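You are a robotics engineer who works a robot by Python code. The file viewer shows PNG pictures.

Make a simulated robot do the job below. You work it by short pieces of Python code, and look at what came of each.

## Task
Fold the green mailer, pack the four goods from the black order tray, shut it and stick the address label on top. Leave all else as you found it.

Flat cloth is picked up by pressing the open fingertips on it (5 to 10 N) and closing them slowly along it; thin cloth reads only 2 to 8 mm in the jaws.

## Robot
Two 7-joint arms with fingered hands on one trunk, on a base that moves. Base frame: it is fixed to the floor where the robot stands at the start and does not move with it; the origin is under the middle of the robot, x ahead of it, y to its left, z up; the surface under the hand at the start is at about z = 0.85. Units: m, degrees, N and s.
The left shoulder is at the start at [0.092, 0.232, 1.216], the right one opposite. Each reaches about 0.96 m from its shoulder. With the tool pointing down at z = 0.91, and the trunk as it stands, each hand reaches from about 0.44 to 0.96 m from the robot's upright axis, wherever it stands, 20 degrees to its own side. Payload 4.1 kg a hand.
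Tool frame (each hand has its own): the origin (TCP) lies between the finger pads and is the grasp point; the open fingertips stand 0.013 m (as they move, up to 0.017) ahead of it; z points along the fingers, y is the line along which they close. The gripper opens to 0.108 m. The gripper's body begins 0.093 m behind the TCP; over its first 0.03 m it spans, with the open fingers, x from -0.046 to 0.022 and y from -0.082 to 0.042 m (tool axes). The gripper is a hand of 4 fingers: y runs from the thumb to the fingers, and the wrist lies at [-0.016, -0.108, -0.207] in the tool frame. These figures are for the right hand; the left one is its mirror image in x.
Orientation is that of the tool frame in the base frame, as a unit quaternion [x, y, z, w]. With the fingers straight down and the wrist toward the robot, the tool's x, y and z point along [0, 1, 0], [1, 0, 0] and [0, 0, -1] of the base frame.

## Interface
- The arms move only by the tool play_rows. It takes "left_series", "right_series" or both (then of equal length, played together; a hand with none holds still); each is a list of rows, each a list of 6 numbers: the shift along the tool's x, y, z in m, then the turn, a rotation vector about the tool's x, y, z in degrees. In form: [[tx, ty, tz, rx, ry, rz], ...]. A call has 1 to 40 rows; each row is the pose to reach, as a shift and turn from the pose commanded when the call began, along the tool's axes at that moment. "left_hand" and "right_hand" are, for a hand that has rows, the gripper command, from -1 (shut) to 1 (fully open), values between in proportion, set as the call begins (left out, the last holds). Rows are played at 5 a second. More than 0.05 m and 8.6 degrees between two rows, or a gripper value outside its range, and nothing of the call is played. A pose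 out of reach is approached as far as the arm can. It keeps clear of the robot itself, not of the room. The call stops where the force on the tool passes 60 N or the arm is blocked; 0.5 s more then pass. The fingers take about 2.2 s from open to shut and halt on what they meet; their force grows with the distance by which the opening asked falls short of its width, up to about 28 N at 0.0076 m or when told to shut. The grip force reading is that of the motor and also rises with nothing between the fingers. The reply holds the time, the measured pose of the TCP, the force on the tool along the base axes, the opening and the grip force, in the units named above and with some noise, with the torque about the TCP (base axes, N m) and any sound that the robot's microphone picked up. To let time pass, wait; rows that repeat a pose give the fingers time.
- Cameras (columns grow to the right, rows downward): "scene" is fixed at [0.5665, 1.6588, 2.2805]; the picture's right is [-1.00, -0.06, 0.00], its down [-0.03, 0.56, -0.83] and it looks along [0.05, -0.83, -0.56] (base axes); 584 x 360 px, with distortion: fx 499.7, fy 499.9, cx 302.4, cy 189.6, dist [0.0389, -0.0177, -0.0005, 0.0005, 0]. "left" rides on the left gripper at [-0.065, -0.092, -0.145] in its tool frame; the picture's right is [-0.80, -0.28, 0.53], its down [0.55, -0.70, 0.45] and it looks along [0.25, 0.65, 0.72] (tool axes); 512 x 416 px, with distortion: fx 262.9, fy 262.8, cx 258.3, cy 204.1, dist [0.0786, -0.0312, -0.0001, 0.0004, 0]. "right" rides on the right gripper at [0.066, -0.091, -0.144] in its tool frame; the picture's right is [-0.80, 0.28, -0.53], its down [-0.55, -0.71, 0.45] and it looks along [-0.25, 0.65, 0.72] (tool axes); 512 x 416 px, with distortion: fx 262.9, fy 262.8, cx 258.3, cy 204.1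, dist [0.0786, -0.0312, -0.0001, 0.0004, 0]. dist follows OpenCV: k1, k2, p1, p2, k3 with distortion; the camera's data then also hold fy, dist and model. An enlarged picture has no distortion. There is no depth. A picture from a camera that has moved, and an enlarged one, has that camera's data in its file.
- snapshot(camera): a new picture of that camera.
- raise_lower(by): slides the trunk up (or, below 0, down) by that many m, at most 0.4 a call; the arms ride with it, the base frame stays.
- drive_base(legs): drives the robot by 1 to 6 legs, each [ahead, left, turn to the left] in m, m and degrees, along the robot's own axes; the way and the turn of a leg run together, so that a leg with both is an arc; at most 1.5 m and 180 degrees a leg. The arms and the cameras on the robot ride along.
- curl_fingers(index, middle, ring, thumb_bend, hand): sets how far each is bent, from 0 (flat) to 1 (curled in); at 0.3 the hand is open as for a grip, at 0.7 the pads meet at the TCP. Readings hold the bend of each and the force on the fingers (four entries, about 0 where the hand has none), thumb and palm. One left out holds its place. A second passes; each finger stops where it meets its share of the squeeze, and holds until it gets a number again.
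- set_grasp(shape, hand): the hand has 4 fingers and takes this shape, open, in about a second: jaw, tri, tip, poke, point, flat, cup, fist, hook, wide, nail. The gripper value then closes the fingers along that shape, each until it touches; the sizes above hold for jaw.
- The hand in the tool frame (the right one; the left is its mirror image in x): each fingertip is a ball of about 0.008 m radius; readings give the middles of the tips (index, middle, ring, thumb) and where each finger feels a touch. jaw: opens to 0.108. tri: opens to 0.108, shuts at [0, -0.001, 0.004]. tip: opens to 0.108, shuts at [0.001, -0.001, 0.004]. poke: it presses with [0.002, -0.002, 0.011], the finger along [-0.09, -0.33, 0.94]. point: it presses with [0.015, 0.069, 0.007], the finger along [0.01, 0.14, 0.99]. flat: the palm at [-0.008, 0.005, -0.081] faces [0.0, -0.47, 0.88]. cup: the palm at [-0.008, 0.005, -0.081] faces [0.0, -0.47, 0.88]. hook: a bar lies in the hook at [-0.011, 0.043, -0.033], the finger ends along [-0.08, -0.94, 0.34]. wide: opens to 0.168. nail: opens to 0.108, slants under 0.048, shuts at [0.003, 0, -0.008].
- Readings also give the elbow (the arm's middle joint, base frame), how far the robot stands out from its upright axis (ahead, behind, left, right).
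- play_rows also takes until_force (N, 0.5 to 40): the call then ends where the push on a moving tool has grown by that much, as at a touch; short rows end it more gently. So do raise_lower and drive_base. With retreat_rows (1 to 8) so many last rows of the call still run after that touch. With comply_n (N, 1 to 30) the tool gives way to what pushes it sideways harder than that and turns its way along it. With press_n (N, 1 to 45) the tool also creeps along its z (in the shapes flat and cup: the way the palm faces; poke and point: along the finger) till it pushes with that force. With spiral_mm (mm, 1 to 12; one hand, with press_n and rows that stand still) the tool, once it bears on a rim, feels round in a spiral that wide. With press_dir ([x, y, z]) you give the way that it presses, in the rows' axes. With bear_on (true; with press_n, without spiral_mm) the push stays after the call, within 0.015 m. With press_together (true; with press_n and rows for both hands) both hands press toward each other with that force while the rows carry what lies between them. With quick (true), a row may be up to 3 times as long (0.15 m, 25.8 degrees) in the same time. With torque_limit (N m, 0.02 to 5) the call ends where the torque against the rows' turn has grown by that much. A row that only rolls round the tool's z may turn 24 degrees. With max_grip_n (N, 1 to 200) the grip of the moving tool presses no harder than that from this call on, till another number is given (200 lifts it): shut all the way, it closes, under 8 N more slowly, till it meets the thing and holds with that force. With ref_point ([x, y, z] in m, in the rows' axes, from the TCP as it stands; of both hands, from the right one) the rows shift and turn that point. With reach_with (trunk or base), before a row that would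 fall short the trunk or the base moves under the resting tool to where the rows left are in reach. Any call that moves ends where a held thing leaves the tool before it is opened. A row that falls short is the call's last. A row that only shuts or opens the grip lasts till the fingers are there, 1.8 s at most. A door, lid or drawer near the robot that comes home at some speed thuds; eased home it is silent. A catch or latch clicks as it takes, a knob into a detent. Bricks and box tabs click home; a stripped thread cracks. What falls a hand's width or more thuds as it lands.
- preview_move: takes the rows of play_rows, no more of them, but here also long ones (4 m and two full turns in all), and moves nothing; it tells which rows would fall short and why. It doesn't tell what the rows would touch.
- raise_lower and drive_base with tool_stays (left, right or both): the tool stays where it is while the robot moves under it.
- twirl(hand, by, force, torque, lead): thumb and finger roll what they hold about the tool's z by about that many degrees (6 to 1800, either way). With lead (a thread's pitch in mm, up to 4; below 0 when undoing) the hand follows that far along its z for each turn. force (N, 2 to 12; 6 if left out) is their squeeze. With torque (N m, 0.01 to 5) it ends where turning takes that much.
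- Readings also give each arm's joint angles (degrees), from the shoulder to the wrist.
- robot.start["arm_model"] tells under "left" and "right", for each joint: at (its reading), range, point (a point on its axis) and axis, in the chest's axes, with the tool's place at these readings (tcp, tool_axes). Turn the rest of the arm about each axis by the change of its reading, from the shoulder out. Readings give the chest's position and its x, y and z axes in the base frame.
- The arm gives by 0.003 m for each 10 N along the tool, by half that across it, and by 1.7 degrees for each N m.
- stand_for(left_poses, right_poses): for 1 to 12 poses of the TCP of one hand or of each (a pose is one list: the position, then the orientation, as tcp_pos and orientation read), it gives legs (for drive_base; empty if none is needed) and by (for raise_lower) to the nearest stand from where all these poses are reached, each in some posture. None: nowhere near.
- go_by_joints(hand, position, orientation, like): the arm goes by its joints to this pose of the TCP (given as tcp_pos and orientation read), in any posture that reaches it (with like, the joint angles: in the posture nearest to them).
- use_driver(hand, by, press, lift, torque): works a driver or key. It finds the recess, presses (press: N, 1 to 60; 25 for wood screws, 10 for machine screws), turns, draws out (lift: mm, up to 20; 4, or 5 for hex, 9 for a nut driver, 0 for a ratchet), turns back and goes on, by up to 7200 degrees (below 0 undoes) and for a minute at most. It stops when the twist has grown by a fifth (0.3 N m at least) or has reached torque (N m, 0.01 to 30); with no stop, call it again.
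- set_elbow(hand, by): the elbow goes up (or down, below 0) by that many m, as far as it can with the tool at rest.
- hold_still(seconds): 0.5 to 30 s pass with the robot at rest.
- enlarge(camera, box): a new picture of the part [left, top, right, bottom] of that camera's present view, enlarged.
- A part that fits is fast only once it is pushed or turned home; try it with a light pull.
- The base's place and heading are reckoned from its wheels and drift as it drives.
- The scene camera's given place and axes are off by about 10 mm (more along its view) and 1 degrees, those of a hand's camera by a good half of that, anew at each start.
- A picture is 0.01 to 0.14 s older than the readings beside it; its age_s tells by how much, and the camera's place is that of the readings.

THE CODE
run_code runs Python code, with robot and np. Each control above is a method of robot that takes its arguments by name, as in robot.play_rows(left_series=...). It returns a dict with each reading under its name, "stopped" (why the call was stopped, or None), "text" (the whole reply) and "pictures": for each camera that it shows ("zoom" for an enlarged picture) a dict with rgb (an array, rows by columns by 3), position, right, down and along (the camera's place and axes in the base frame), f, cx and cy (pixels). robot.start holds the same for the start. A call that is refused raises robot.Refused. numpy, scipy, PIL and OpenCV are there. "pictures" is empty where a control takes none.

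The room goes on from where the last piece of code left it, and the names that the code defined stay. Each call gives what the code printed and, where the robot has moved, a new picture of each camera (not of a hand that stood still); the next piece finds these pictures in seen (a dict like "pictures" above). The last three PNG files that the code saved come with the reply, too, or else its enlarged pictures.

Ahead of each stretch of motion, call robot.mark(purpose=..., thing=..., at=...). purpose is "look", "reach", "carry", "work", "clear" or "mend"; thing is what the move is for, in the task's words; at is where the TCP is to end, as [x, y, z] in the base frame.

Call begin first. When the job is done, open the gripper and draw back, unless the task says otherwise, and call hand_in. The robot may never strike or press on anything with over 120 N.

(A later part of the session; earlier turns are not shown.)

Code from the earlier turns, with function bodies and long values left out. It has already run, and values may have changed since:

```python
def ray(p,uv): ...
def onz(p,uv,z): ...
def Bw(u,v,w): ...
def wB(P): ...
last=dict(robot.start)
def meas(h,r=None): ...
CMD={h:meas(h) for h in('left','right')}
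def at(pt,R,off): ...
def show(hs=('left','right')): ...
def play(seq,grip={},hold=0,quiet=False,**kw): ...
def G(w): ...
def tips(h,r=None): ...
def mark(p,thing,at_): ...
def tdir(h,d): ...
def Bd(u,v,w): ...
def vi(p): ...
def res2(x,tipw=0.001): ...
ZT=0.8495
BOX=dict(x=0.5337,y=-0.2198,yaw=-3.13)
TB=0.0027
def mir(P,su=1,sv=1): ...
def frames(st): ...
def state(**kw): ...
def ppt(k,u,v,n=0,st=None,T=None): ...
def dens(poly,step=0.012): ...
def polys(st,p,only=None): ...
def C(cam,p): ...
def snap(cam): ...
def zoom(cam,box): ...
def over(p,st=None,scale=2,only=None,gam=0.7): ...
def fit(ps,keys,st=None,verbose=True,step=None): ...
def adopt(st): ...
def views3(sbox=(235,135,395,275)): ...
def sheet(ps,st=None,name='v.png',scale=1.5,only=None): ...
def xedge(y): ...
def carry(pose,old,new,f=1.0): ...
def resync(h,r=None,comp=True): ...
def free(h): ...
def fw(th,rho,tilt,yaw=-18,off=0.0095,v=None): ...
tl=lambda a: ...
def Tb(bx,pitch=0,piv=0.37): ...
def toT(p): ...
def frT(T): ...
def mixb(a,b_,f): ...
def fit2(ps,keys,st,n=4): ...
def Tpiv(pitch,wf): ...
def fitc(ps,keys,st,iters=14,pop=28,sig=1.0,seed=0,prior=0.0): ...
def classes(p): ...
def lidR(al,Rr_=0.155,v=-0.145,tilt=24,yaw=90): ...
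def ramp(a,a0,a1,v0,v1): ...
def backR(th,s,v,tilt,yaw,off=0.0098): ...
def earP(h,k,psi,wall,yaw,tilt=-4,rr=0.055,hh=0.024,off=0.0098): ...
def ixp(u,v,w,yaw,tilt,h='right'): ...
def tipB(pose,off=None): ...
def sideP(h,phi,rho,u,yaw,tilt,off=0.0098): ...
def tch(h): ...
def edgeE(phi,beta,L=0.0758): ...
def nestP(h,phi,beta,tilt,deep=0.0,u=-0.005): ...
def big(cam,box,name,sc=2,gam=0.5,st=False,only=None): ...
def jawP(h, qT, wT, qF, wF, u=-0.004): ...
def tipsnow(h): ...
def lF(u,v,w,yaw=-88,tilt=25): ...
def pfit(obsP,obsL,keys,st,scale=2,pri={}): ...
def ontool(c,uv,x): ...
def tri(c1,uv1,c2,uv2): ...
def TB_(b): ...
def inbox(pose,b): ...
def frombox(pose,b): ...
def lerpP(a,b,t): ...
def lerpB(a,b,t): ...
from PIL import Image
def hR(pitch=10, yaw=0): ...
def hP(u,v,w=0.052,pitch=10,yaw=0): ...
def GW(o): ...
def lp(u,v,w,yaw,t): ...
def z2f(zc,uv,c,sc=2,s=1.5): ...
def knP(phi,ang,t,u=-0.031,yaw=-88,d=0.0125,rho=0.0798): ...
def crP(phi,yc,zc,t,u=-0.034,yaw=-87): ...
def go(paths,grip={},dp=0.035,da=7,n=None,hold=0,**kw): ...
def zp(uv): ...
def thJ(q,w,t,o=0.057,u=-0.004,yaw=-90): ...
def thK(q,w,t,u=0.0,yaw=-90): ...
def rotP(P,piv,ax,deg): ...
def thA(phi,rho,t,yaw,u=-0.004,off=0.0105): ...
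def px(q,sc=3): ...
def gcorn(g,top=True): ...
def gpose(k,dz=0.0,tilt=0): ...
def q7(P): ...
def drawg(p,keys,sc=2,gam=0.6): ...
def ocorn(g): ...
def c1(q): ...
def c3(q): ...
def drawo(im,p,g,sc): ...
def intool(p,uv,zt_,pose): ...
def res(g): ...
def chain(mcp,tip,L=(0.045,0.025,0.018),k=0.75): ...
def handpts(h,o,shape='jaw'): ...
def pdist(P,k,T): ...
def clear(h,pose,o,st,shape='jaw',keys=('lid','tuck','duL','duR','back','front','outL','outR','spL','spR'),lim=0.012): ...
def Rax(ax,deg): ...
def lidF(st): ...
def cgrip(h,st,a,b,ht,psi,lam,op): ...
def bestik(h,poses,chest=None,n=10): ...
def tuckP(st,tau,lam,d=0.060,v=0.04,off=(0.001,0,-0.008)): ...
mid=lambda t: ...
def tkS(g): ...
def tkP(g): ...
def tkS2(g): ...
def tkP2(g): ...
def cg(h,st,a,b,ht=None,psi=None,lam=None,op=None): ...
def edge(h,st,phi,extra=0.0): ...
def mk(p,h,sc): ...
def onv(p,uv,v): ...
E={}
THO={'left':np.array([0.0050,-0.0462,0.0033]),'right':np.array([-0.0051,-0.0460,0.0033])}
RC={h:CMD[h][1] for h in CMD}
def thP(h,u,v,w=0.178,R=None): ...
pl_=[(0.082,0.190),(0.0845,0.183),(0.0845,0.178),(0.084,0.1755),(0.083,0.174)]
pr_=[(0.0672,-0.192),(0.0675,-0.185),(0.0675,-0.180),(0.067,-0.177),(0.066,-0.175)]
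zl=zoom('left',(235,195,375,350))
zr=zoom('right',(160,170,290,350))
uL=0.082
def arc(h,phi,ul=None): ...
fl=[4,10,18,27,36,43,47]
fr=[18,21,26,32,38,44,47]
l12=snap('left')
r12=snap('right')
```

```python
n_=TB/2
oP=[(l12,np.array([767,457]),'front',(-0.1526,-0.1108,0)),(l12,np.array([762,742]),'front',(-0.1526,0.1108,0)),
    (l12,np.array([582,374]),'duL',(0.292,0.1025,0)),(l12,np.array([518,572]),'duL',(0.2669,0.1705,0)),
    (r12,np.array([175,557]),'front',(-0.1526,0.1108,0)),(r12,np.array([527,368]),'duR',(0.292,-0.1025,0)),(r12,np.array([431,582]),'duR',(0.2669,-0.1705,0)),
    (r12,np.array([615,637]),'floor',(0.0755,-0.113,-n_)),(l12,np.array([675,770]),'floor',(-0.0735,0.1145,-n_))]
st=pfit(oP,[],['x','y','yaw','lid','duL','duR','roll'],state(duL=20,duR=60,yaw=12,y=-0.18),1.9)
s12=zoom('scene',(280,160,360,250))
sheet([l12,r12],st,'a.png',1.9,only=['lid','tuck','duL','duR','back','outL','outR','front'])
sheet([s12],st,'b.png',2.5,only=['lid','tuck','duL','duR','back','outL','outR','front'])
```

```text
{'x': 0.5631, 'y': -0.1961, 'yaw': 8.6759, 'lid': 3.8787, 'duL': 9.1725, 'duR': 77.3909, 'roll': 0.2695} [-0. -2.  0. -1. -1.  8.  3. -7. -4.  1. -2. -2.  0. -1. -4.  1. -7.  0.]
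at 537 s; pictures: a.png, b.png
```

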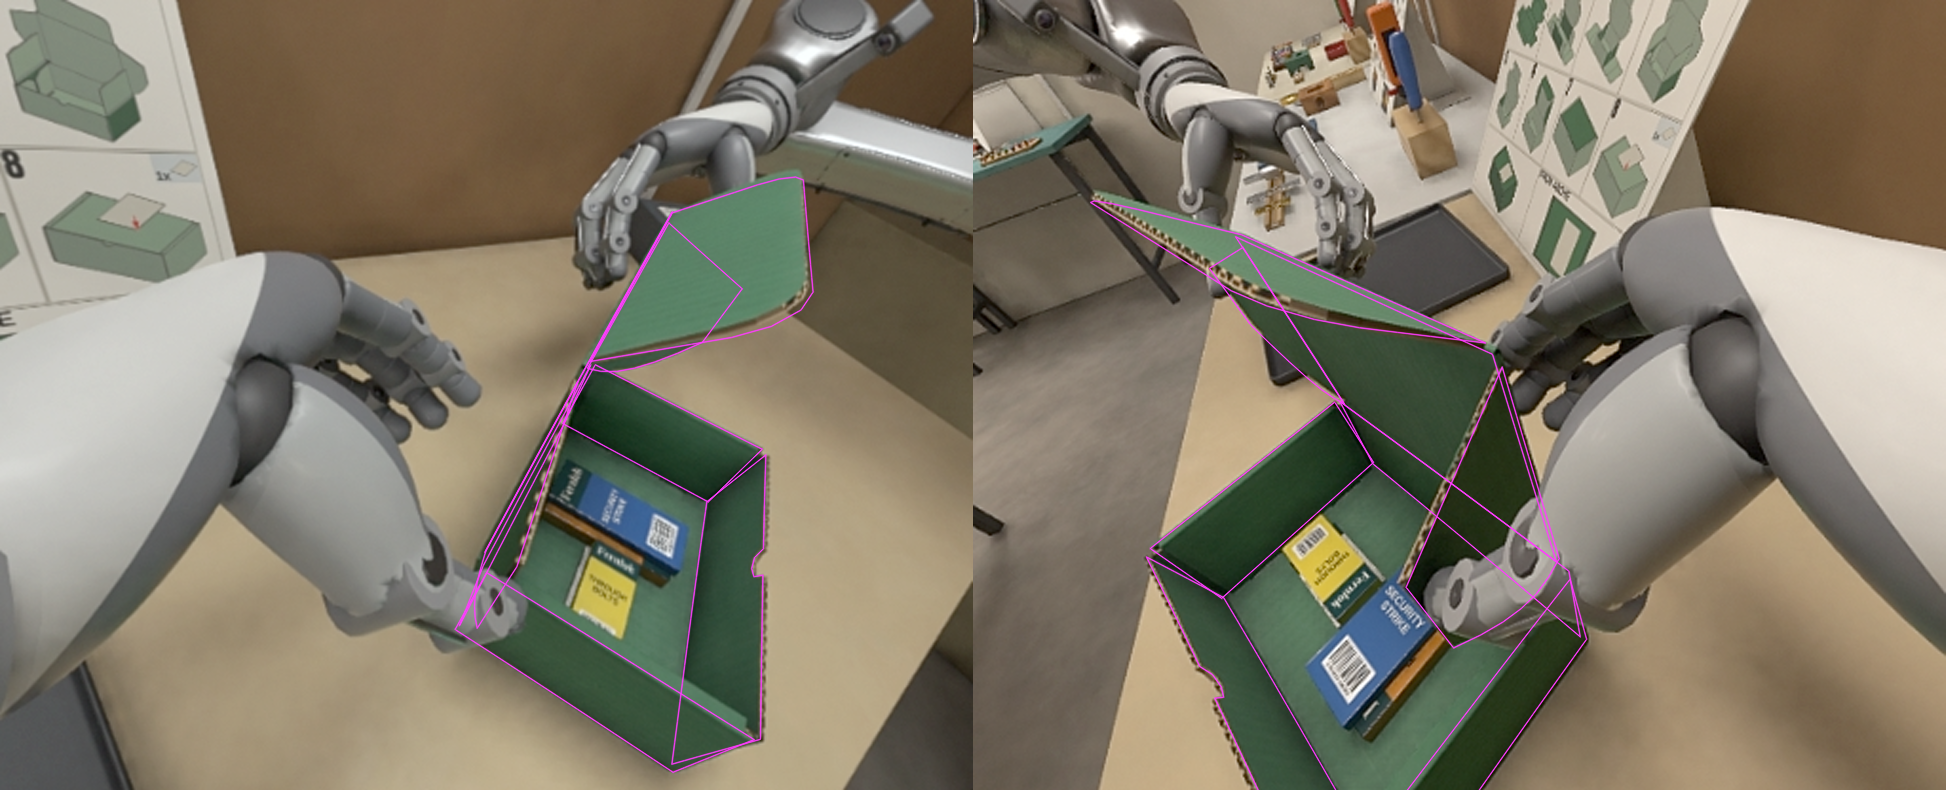

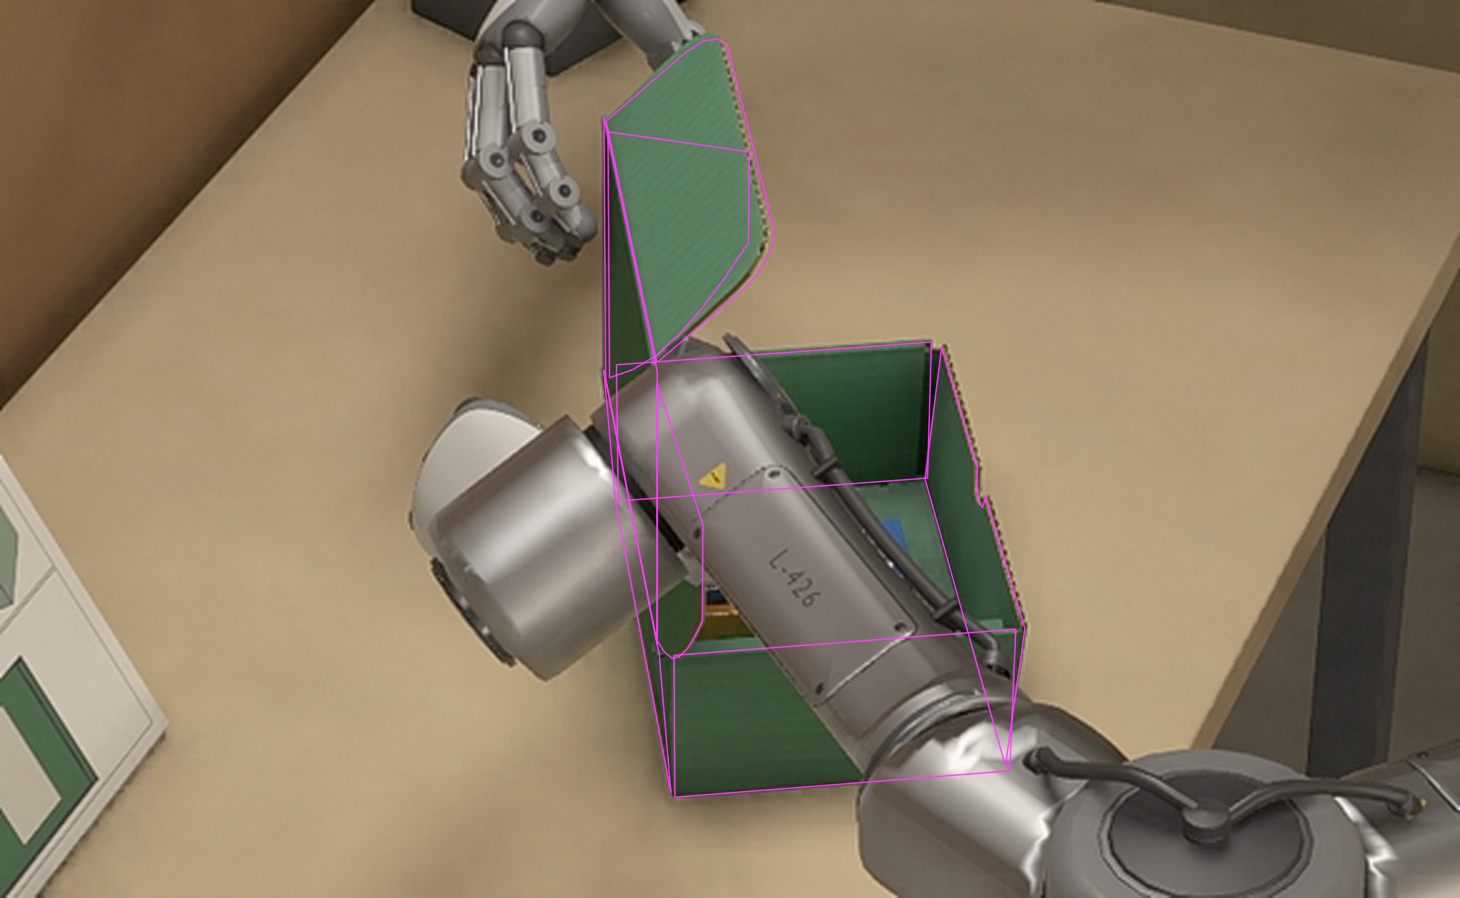

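```python
adopt(st)
zl=zoom('left',(225,255,315,350)); zr=zoom('right',(200,170,330,350))
Image.fromarray(np.hstack([mk(zl,'left',1.9),mk(zr,'right',1.9)])).save('a.png')
o,hh,vv,aa=lidF(state())
def lidc(p,h,st=None):
    o,hh,vv,aa=lidF(st or state()); s=1 if h=='left' else -1; d=np.atleast_2d(p)-o; return np.c_[d@aa,s*(d@vv)-0.1025,d@hh].round(4)
for h in ('left','right'):
    pm,Rm=meas(h); tc=np.array(last[h+'_touch'][3])@Rm.T+pm
    print(h,'a,b,h of tips',lidc(tips(h),h).tolist(),'touch',lidc(tc,h),last[h+'_bend'],last[h+'_joint angles'])
```

```text
left a,b,h of tips [[-0.0402, 0.0003, 0.1056], [-0.0495, 0.0084, 0.0917], [-0.0618, 0.0177, 0.0805], [0.0139, 0.0727, 0.0976]] touch [[0.0119 0.0657 0.0989]] [0.42, 0.42, 0.42, 0.43] [77.3, 47.7, -69.5, 96.8, 116.9, -36.8, 28.4]
right a,b,h of tips [[-0.0137, -0.0315, 0.1059], [-0.0191, -0.0199, 0.0916], [-0.0259, -0.0073, 0.0811], [0.0602, 0.021, 0.0985]] touch [[0.0628 0.0135 0.0982]] [0.42, 0.42, 0.42, 0.44] [53.1, 65.3, -51.2, 65.5, -40.8, 74.4, 157.8]
at 537 s; pictures: a.png
```

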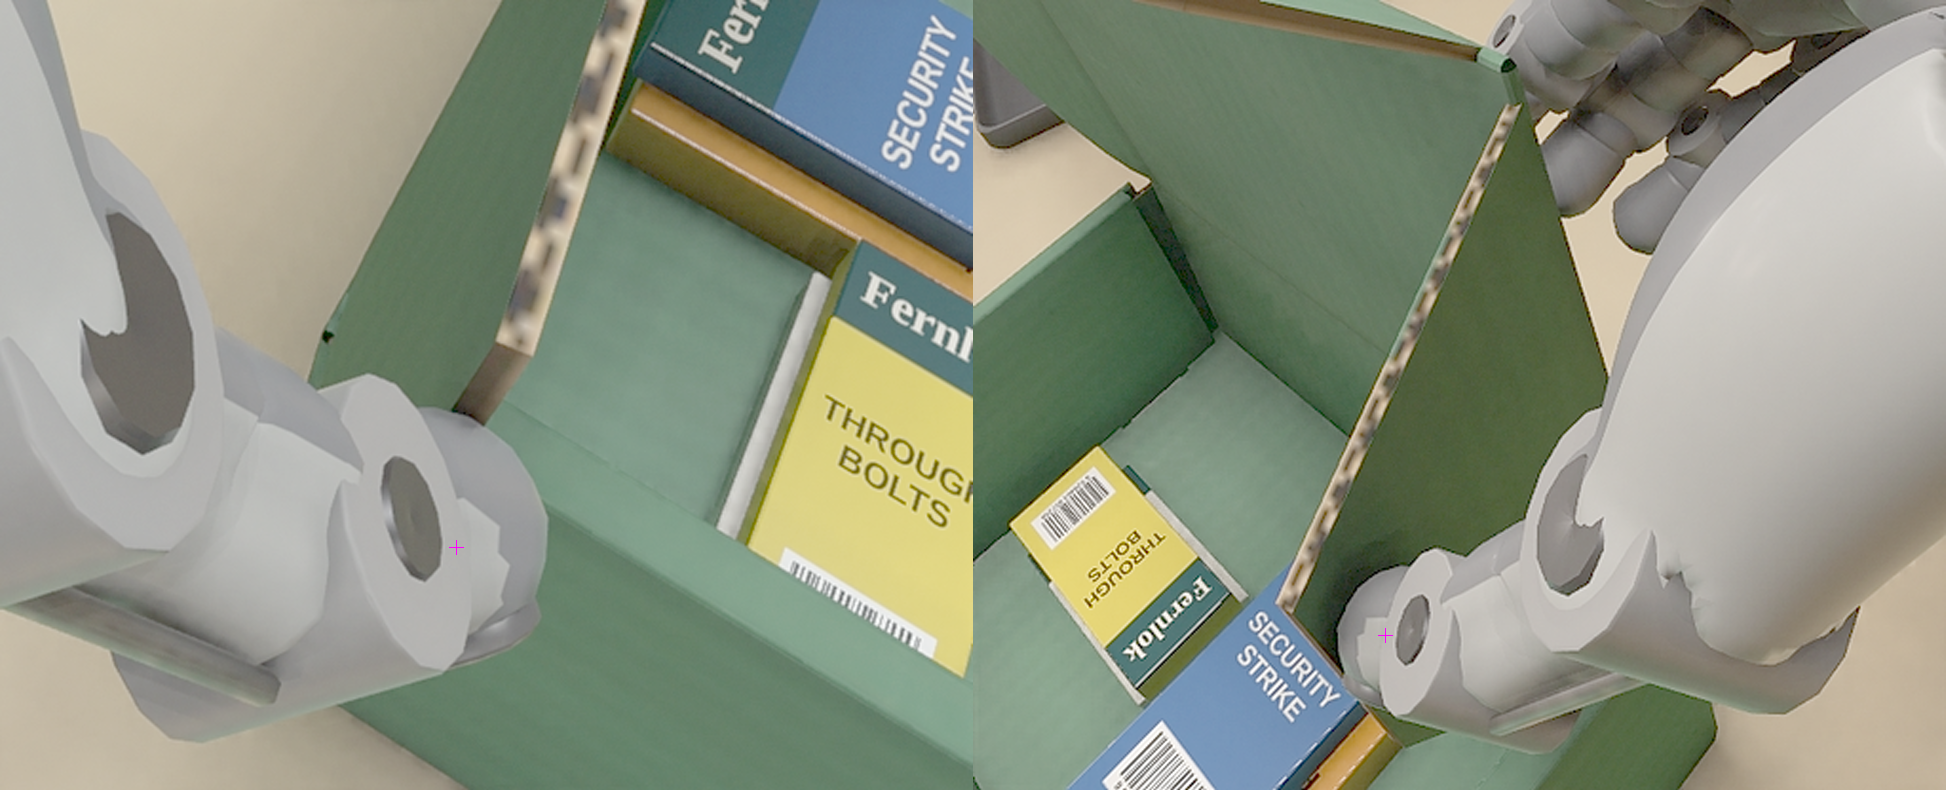

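```python
pr,Rr=CMD['right']
r=play({'right':[(pr+Bd(0.011*f,0,0),Rr) for f in (0.05,0.2,0.4,0.6,0.8,1.0,1.0)]},{'right':G(0.038)})
show(['left'])
def rep():
    for h in ('left','right'):
        pm,Rm=meas(h); tc=last.get(h+'_touch') or [None]*4
        print(h,'tips',lidc(tips(h),h)[[0,1,3]].tolist(),'touch',[None if t is None else lidc(np.array(t)@Rm.T+pm,h)[0].tolist() for t in tc],last[h+'_bend'])
rep()
l12=snap('left'); r12=snap('right')
sheet([l12,r12],None,'a.png',1.9,only=['lid','tuck','duL','duR','back','outL','outR','front'])
```

```text
t 539.4 stopped: stopped in row 7 (right hand): the held thing left the tool; the commanded pose is now the measured one
right B [ 0.0662 -0.1031  0.1843] err [0. 0. 0.] F [1.1, -1.0, 0.4] M [-0.01, 0.0, 0.06] w 0.0393 ff [0.0, 0.0, 0.0, 0.1, 1.4, 0.1]
["right joints allow a turn about the tool's z of: [10.0, -50.0]", 'stopped in row 7 (right hand): the held thing left the tool; the commanded pose is now the measured one']
left B [0.096  0.1414 0.182 ] err [-1.6404  0.4895 -0.9832] F [0.8, 1.4, -0.7] M [0.03, 0.01, -0.07] w 0.0737 ff [0.0, 0.0, 0.0, 0.0, 1.5, 0.0]
left tips [[-0.0402, 0.0002, 0.1057], [-0.0494, 0.0083, 0.0918], [0.0132, 0.0719, 0.0982]] touch [None, None, None, [0.0118, 0.0641, 0.0976]] [0.42, 0.42, 0.42, 0.43]
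right tips [[-0.0049, -0.0203, 0.1082], [-0.0109, -0.0088, 0.0942], [0.0419, 0.0157, 0.1021]] touch [None, None, None, [0.0496, 0.009, 0.0983]] [0.56, 0.56, 0.56, 0.55]
at 539 s; pictures: scene, right, a.png
```

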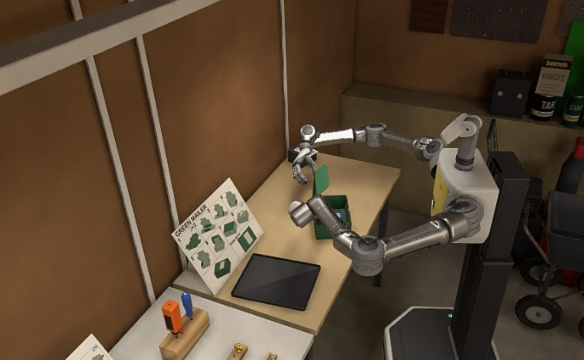

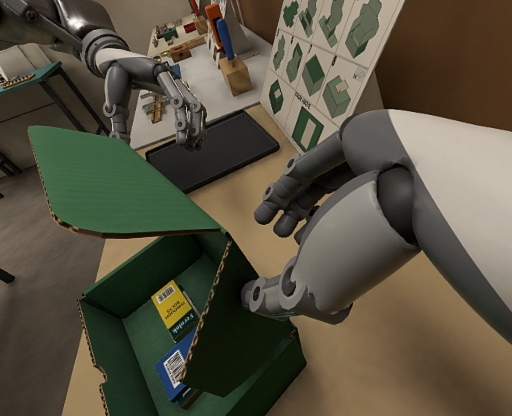

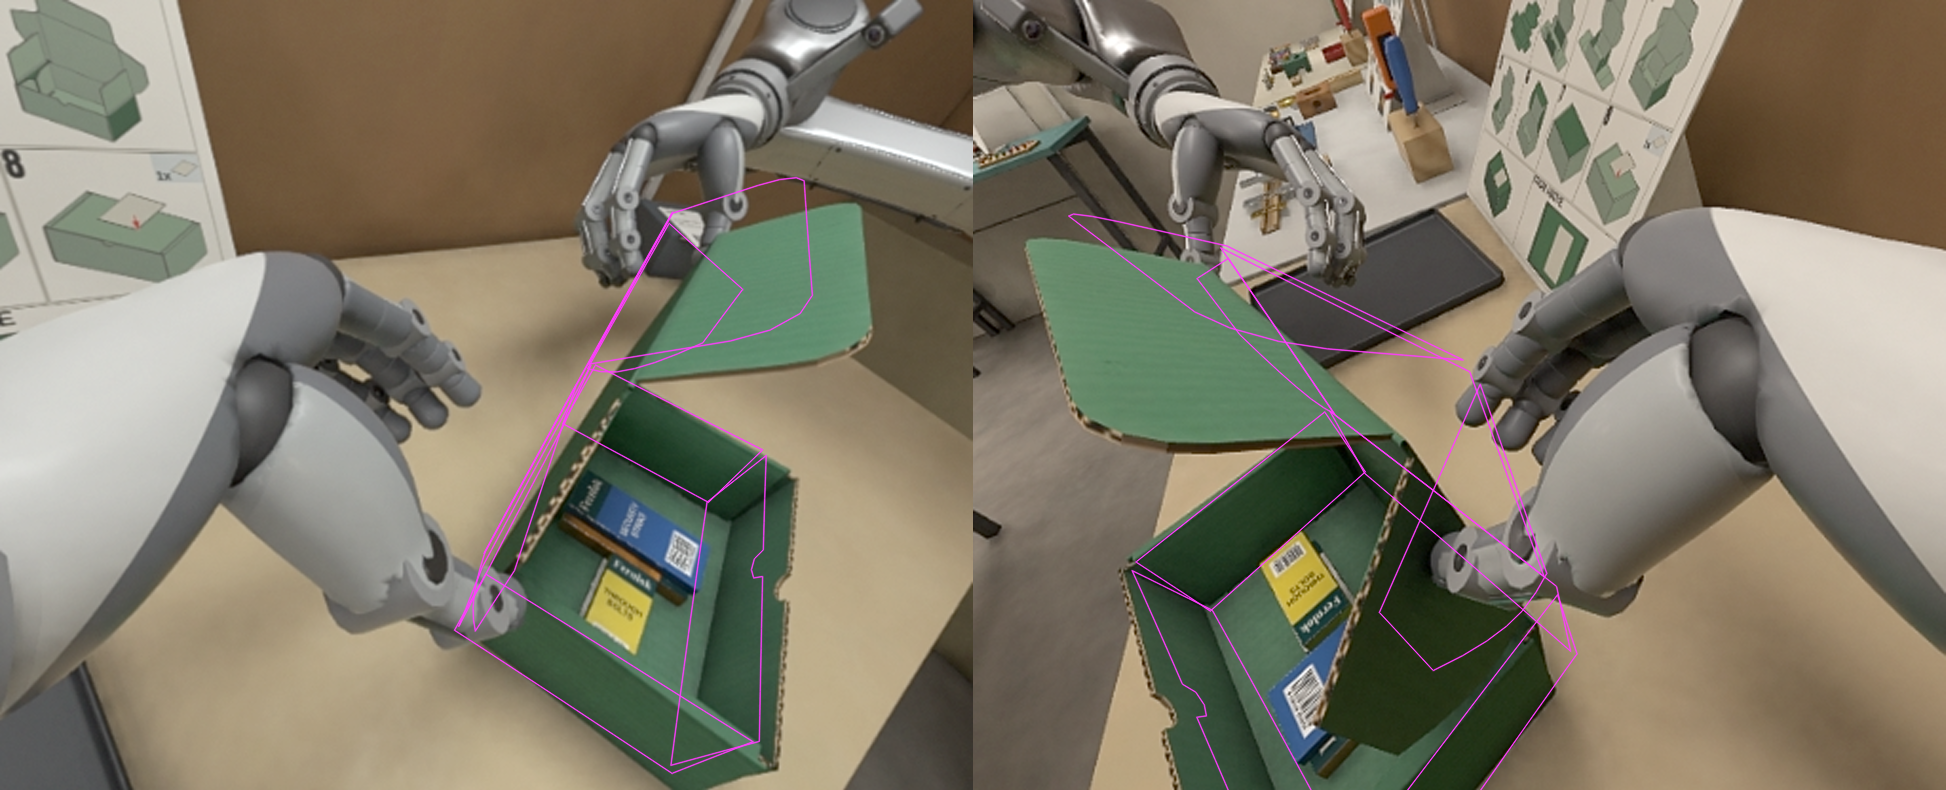

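```python
oP=[(l12,np.array([797,479]),'front',(-0.1526,-0.1108,0)),(l12,np.array([777,768]),'front',(-0.1526,0.1108,0)),
    (l12,np.array([624,394]),'duL',(0.292,0.1025,0)),(l12,np.array([518,563]),'duL',(0.2669,0.1705,0)),
    (r12,np.array([149,571]),'front',(-0.1526,0.1108,0)),(r12,np.array([437,458]),'duR',(0.292,-0.1025,0)),(r12,np.array([347,722]),'duR',(0.2669,-0.1705,0)),(r12,np.array([426,754]),'duR',(0.2167,-0.1705,0)),
    (r12,np.array([582,690]),'floor',(0.0755,-0.113,-n_))]
st=pfit(oP,[],['x','y','yaw','lid','duL','duR','back'],state(duL=0,duR=60,yaw=3),1.9,pri={'back':0.5}); adopt(st)
s12=zoom('scene',(280,160,360,250))
sheet([l12,r12],st,'a.png',1.9,only=['lid','tuck','duL','duR','back','outL','outR','front'])
sheet([s12],st,'b.png',2.5,only=['lid','tuck','duL','duR','back','outL','outR','front'])
rep(); print(xedge(BOX['y']+0.115))
zl=zoom('left',(225,255,315,350)); zr=zoom('right',(200,230,320,350))
Image.fromarray(np.hstack([mk(zl,'left',1.9),mk(zr,'right',1.9)])).save('c.png')
```

```text
{'x': 0.5482, 'y': -0.1963, 'yaw': 4.28, 'lid': 10.21, 'duL': 0.777, 'duR': 69.1609, 'back': 84.9385} [-2. -2. -4. -0. -4.  7.  2. -2. -5.  1.  1. -3. -1.  3. -0. -1.  0.  2.]
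left tips [[-0.0534, 0.0082, 0.1017], [-0.0608, 0.0171, 0.0871], [0.0058, 0.0757, 0.0992]] touch [None, None, None, [0.0039, 0.068, 0.0984]] [0.42, 0.42, 0.42, 0.43]
right tips [[-0.0326, -0.0262, 0.1059], [-0.0383, -0.0152, 0.0913], [0.0117, 0.0133, 0.1035]] touch [None, None, None, [0.0201, 0.0072, 0.1004]] [0.56, 0.56, 0.56, 0.55]
0.3999216432167351
at 539 s; pictures: a.png, b.png, c.png
```

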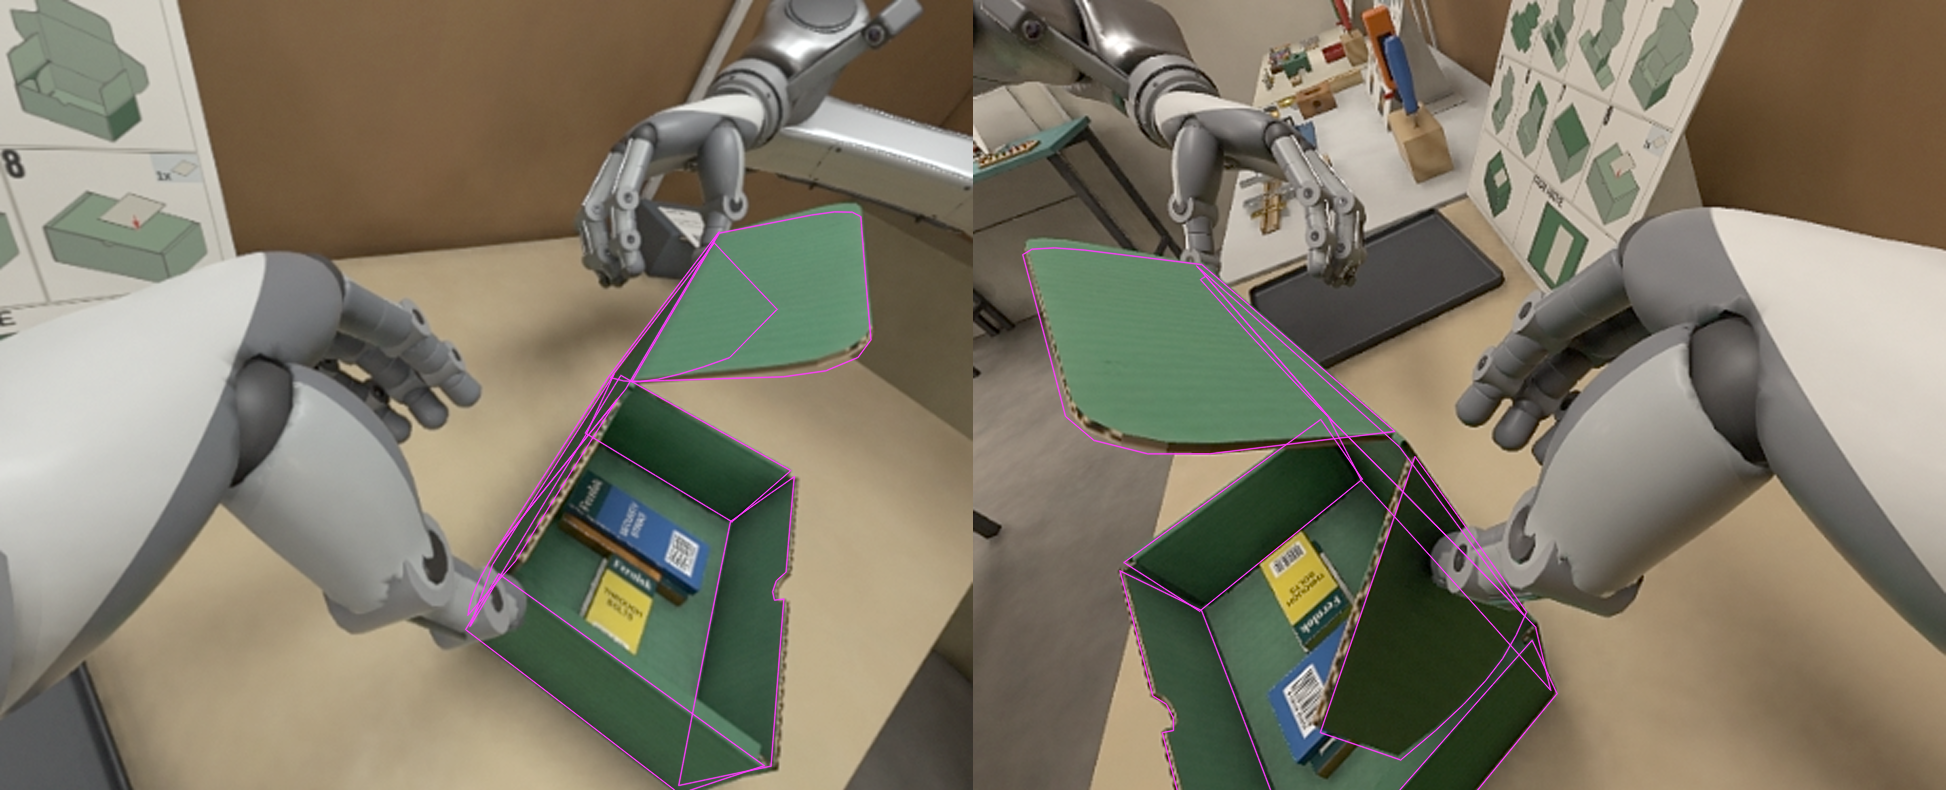

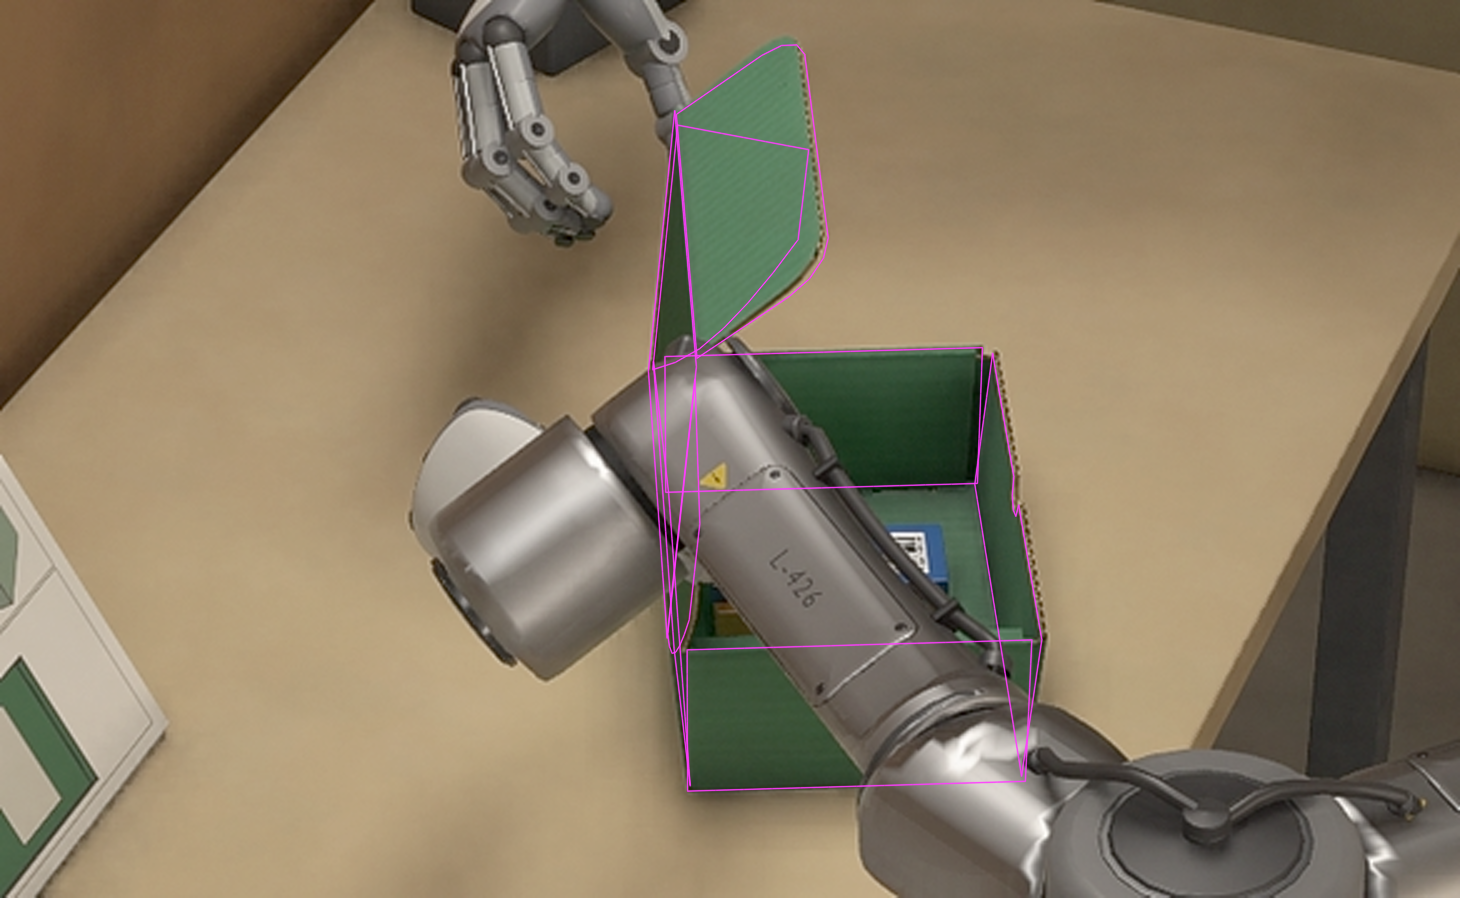

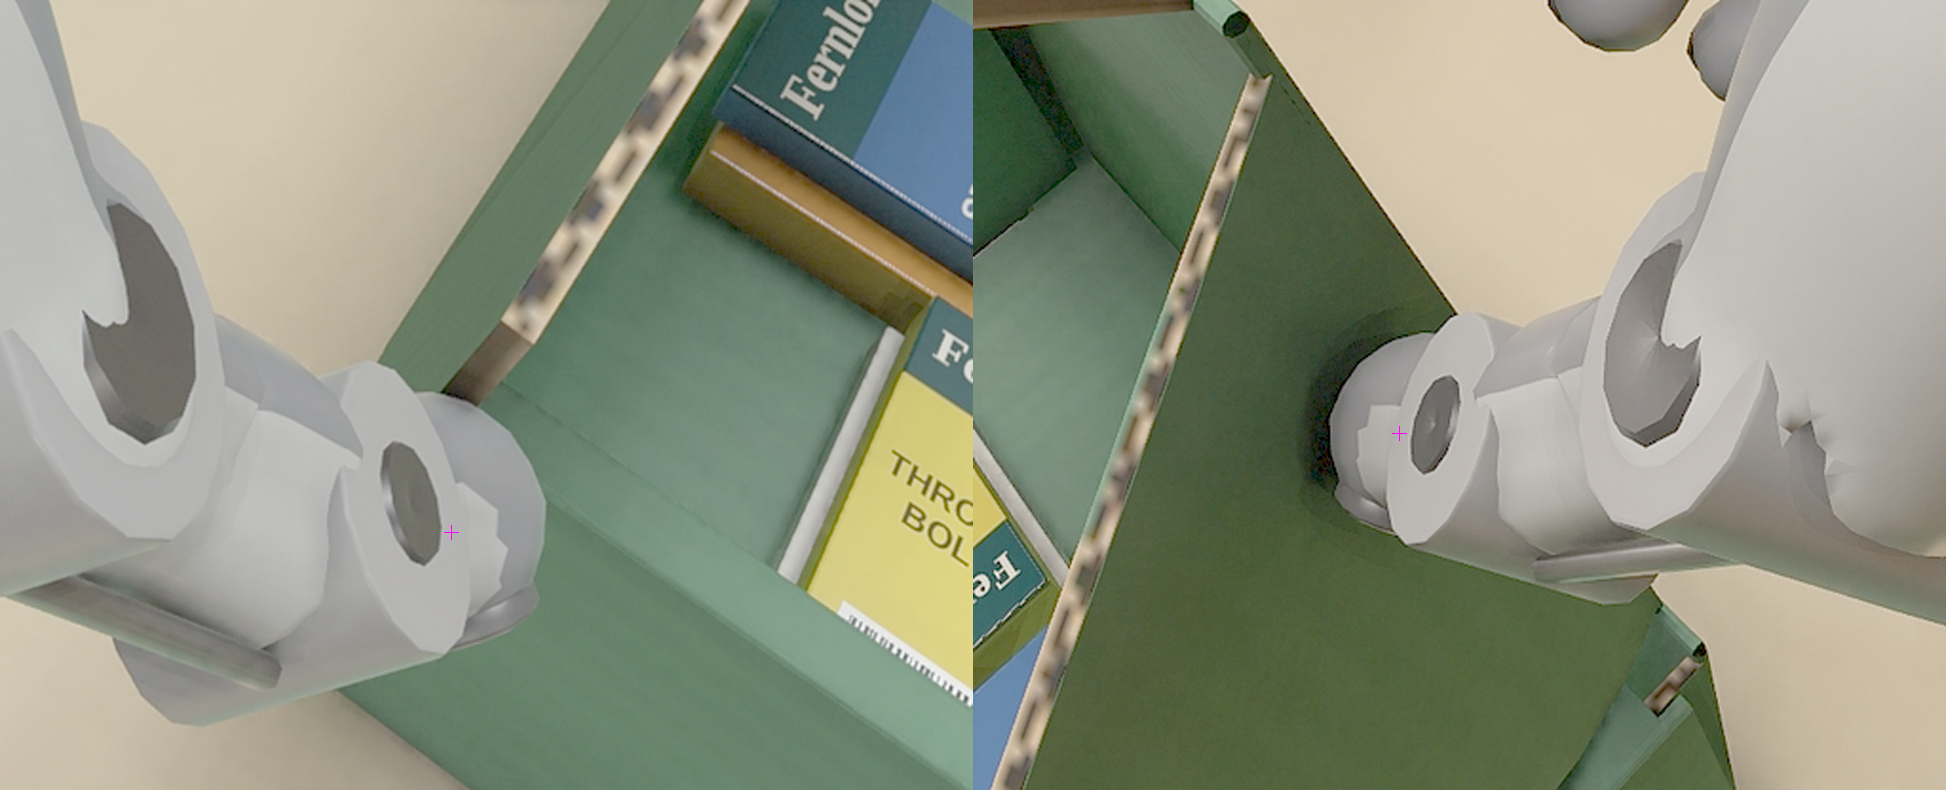

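```python
o,hh,vv,aa=lidF(state())
pl,Rl=CMD['left']
mark('mend','left dust flap of the mailer lid',pl+vv*0.009-aa*0.011)
r=play({'left':[(pl+vv*b-aa*a_,Rl) for a_,b in ((0.001,0.004),(0.004,0.008),(0.009,0.0095),(0.011,0.0095))]})
show(['right']); rep()
l12=snap('left'); r12=snap('right')
sheet([l12,r12],None,'a.png',1.9,only=['lid','tuck','duL','duR','back','outL','outR','front'])
zl=zoom('left',(235,195,375,350)); Image.fromarray(mk(zl,'left',3)).save('b.png')
```

```text
t 540.7 stopped: None
left B [0.1111 0.1578 0.1807] err [-1.2565  1.2983 -3.2703] F [-0.4, 0.5, 0.2] M [-0.03, 0.0, 0.01] w 0.0767 ff [0.0, 0.0, 0.0, 0.1, 0.0, 0.1]
["left joints allow a turn about the tool's z of: [90.0, -140.0]"]
right B [ 0.0872 -0.0987  0.1853] err [-1.5 -0.3  1. ] F [0.2, -0.5, -0.6] M [0.02, -0.03, 0.02] w 0.0384 ff [0.0, 0.0, 0.0, 0.0, 1.0, 0.1]
left tips [[-0.0648, 0.0186, 0.0994], [-0.0721, 0.0275, 0.0848], [-0.0042, 0.0875, 0.0955]] touch [None, None, None, None] [0.42, 0.42, 0.42, 0.41]
right tips [[-0.0312, -0.026, 0.107], [-0.0369, -0.015, 0.0925], [0.0091, 0.0107, 0.1044]] touch [None, None, None, [0.0172, 0.0031, 0.1014]] [0.56, 0.56, 0.56, 0.56]
at 541 s; pictures: scene, left, a.png, b.png
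```

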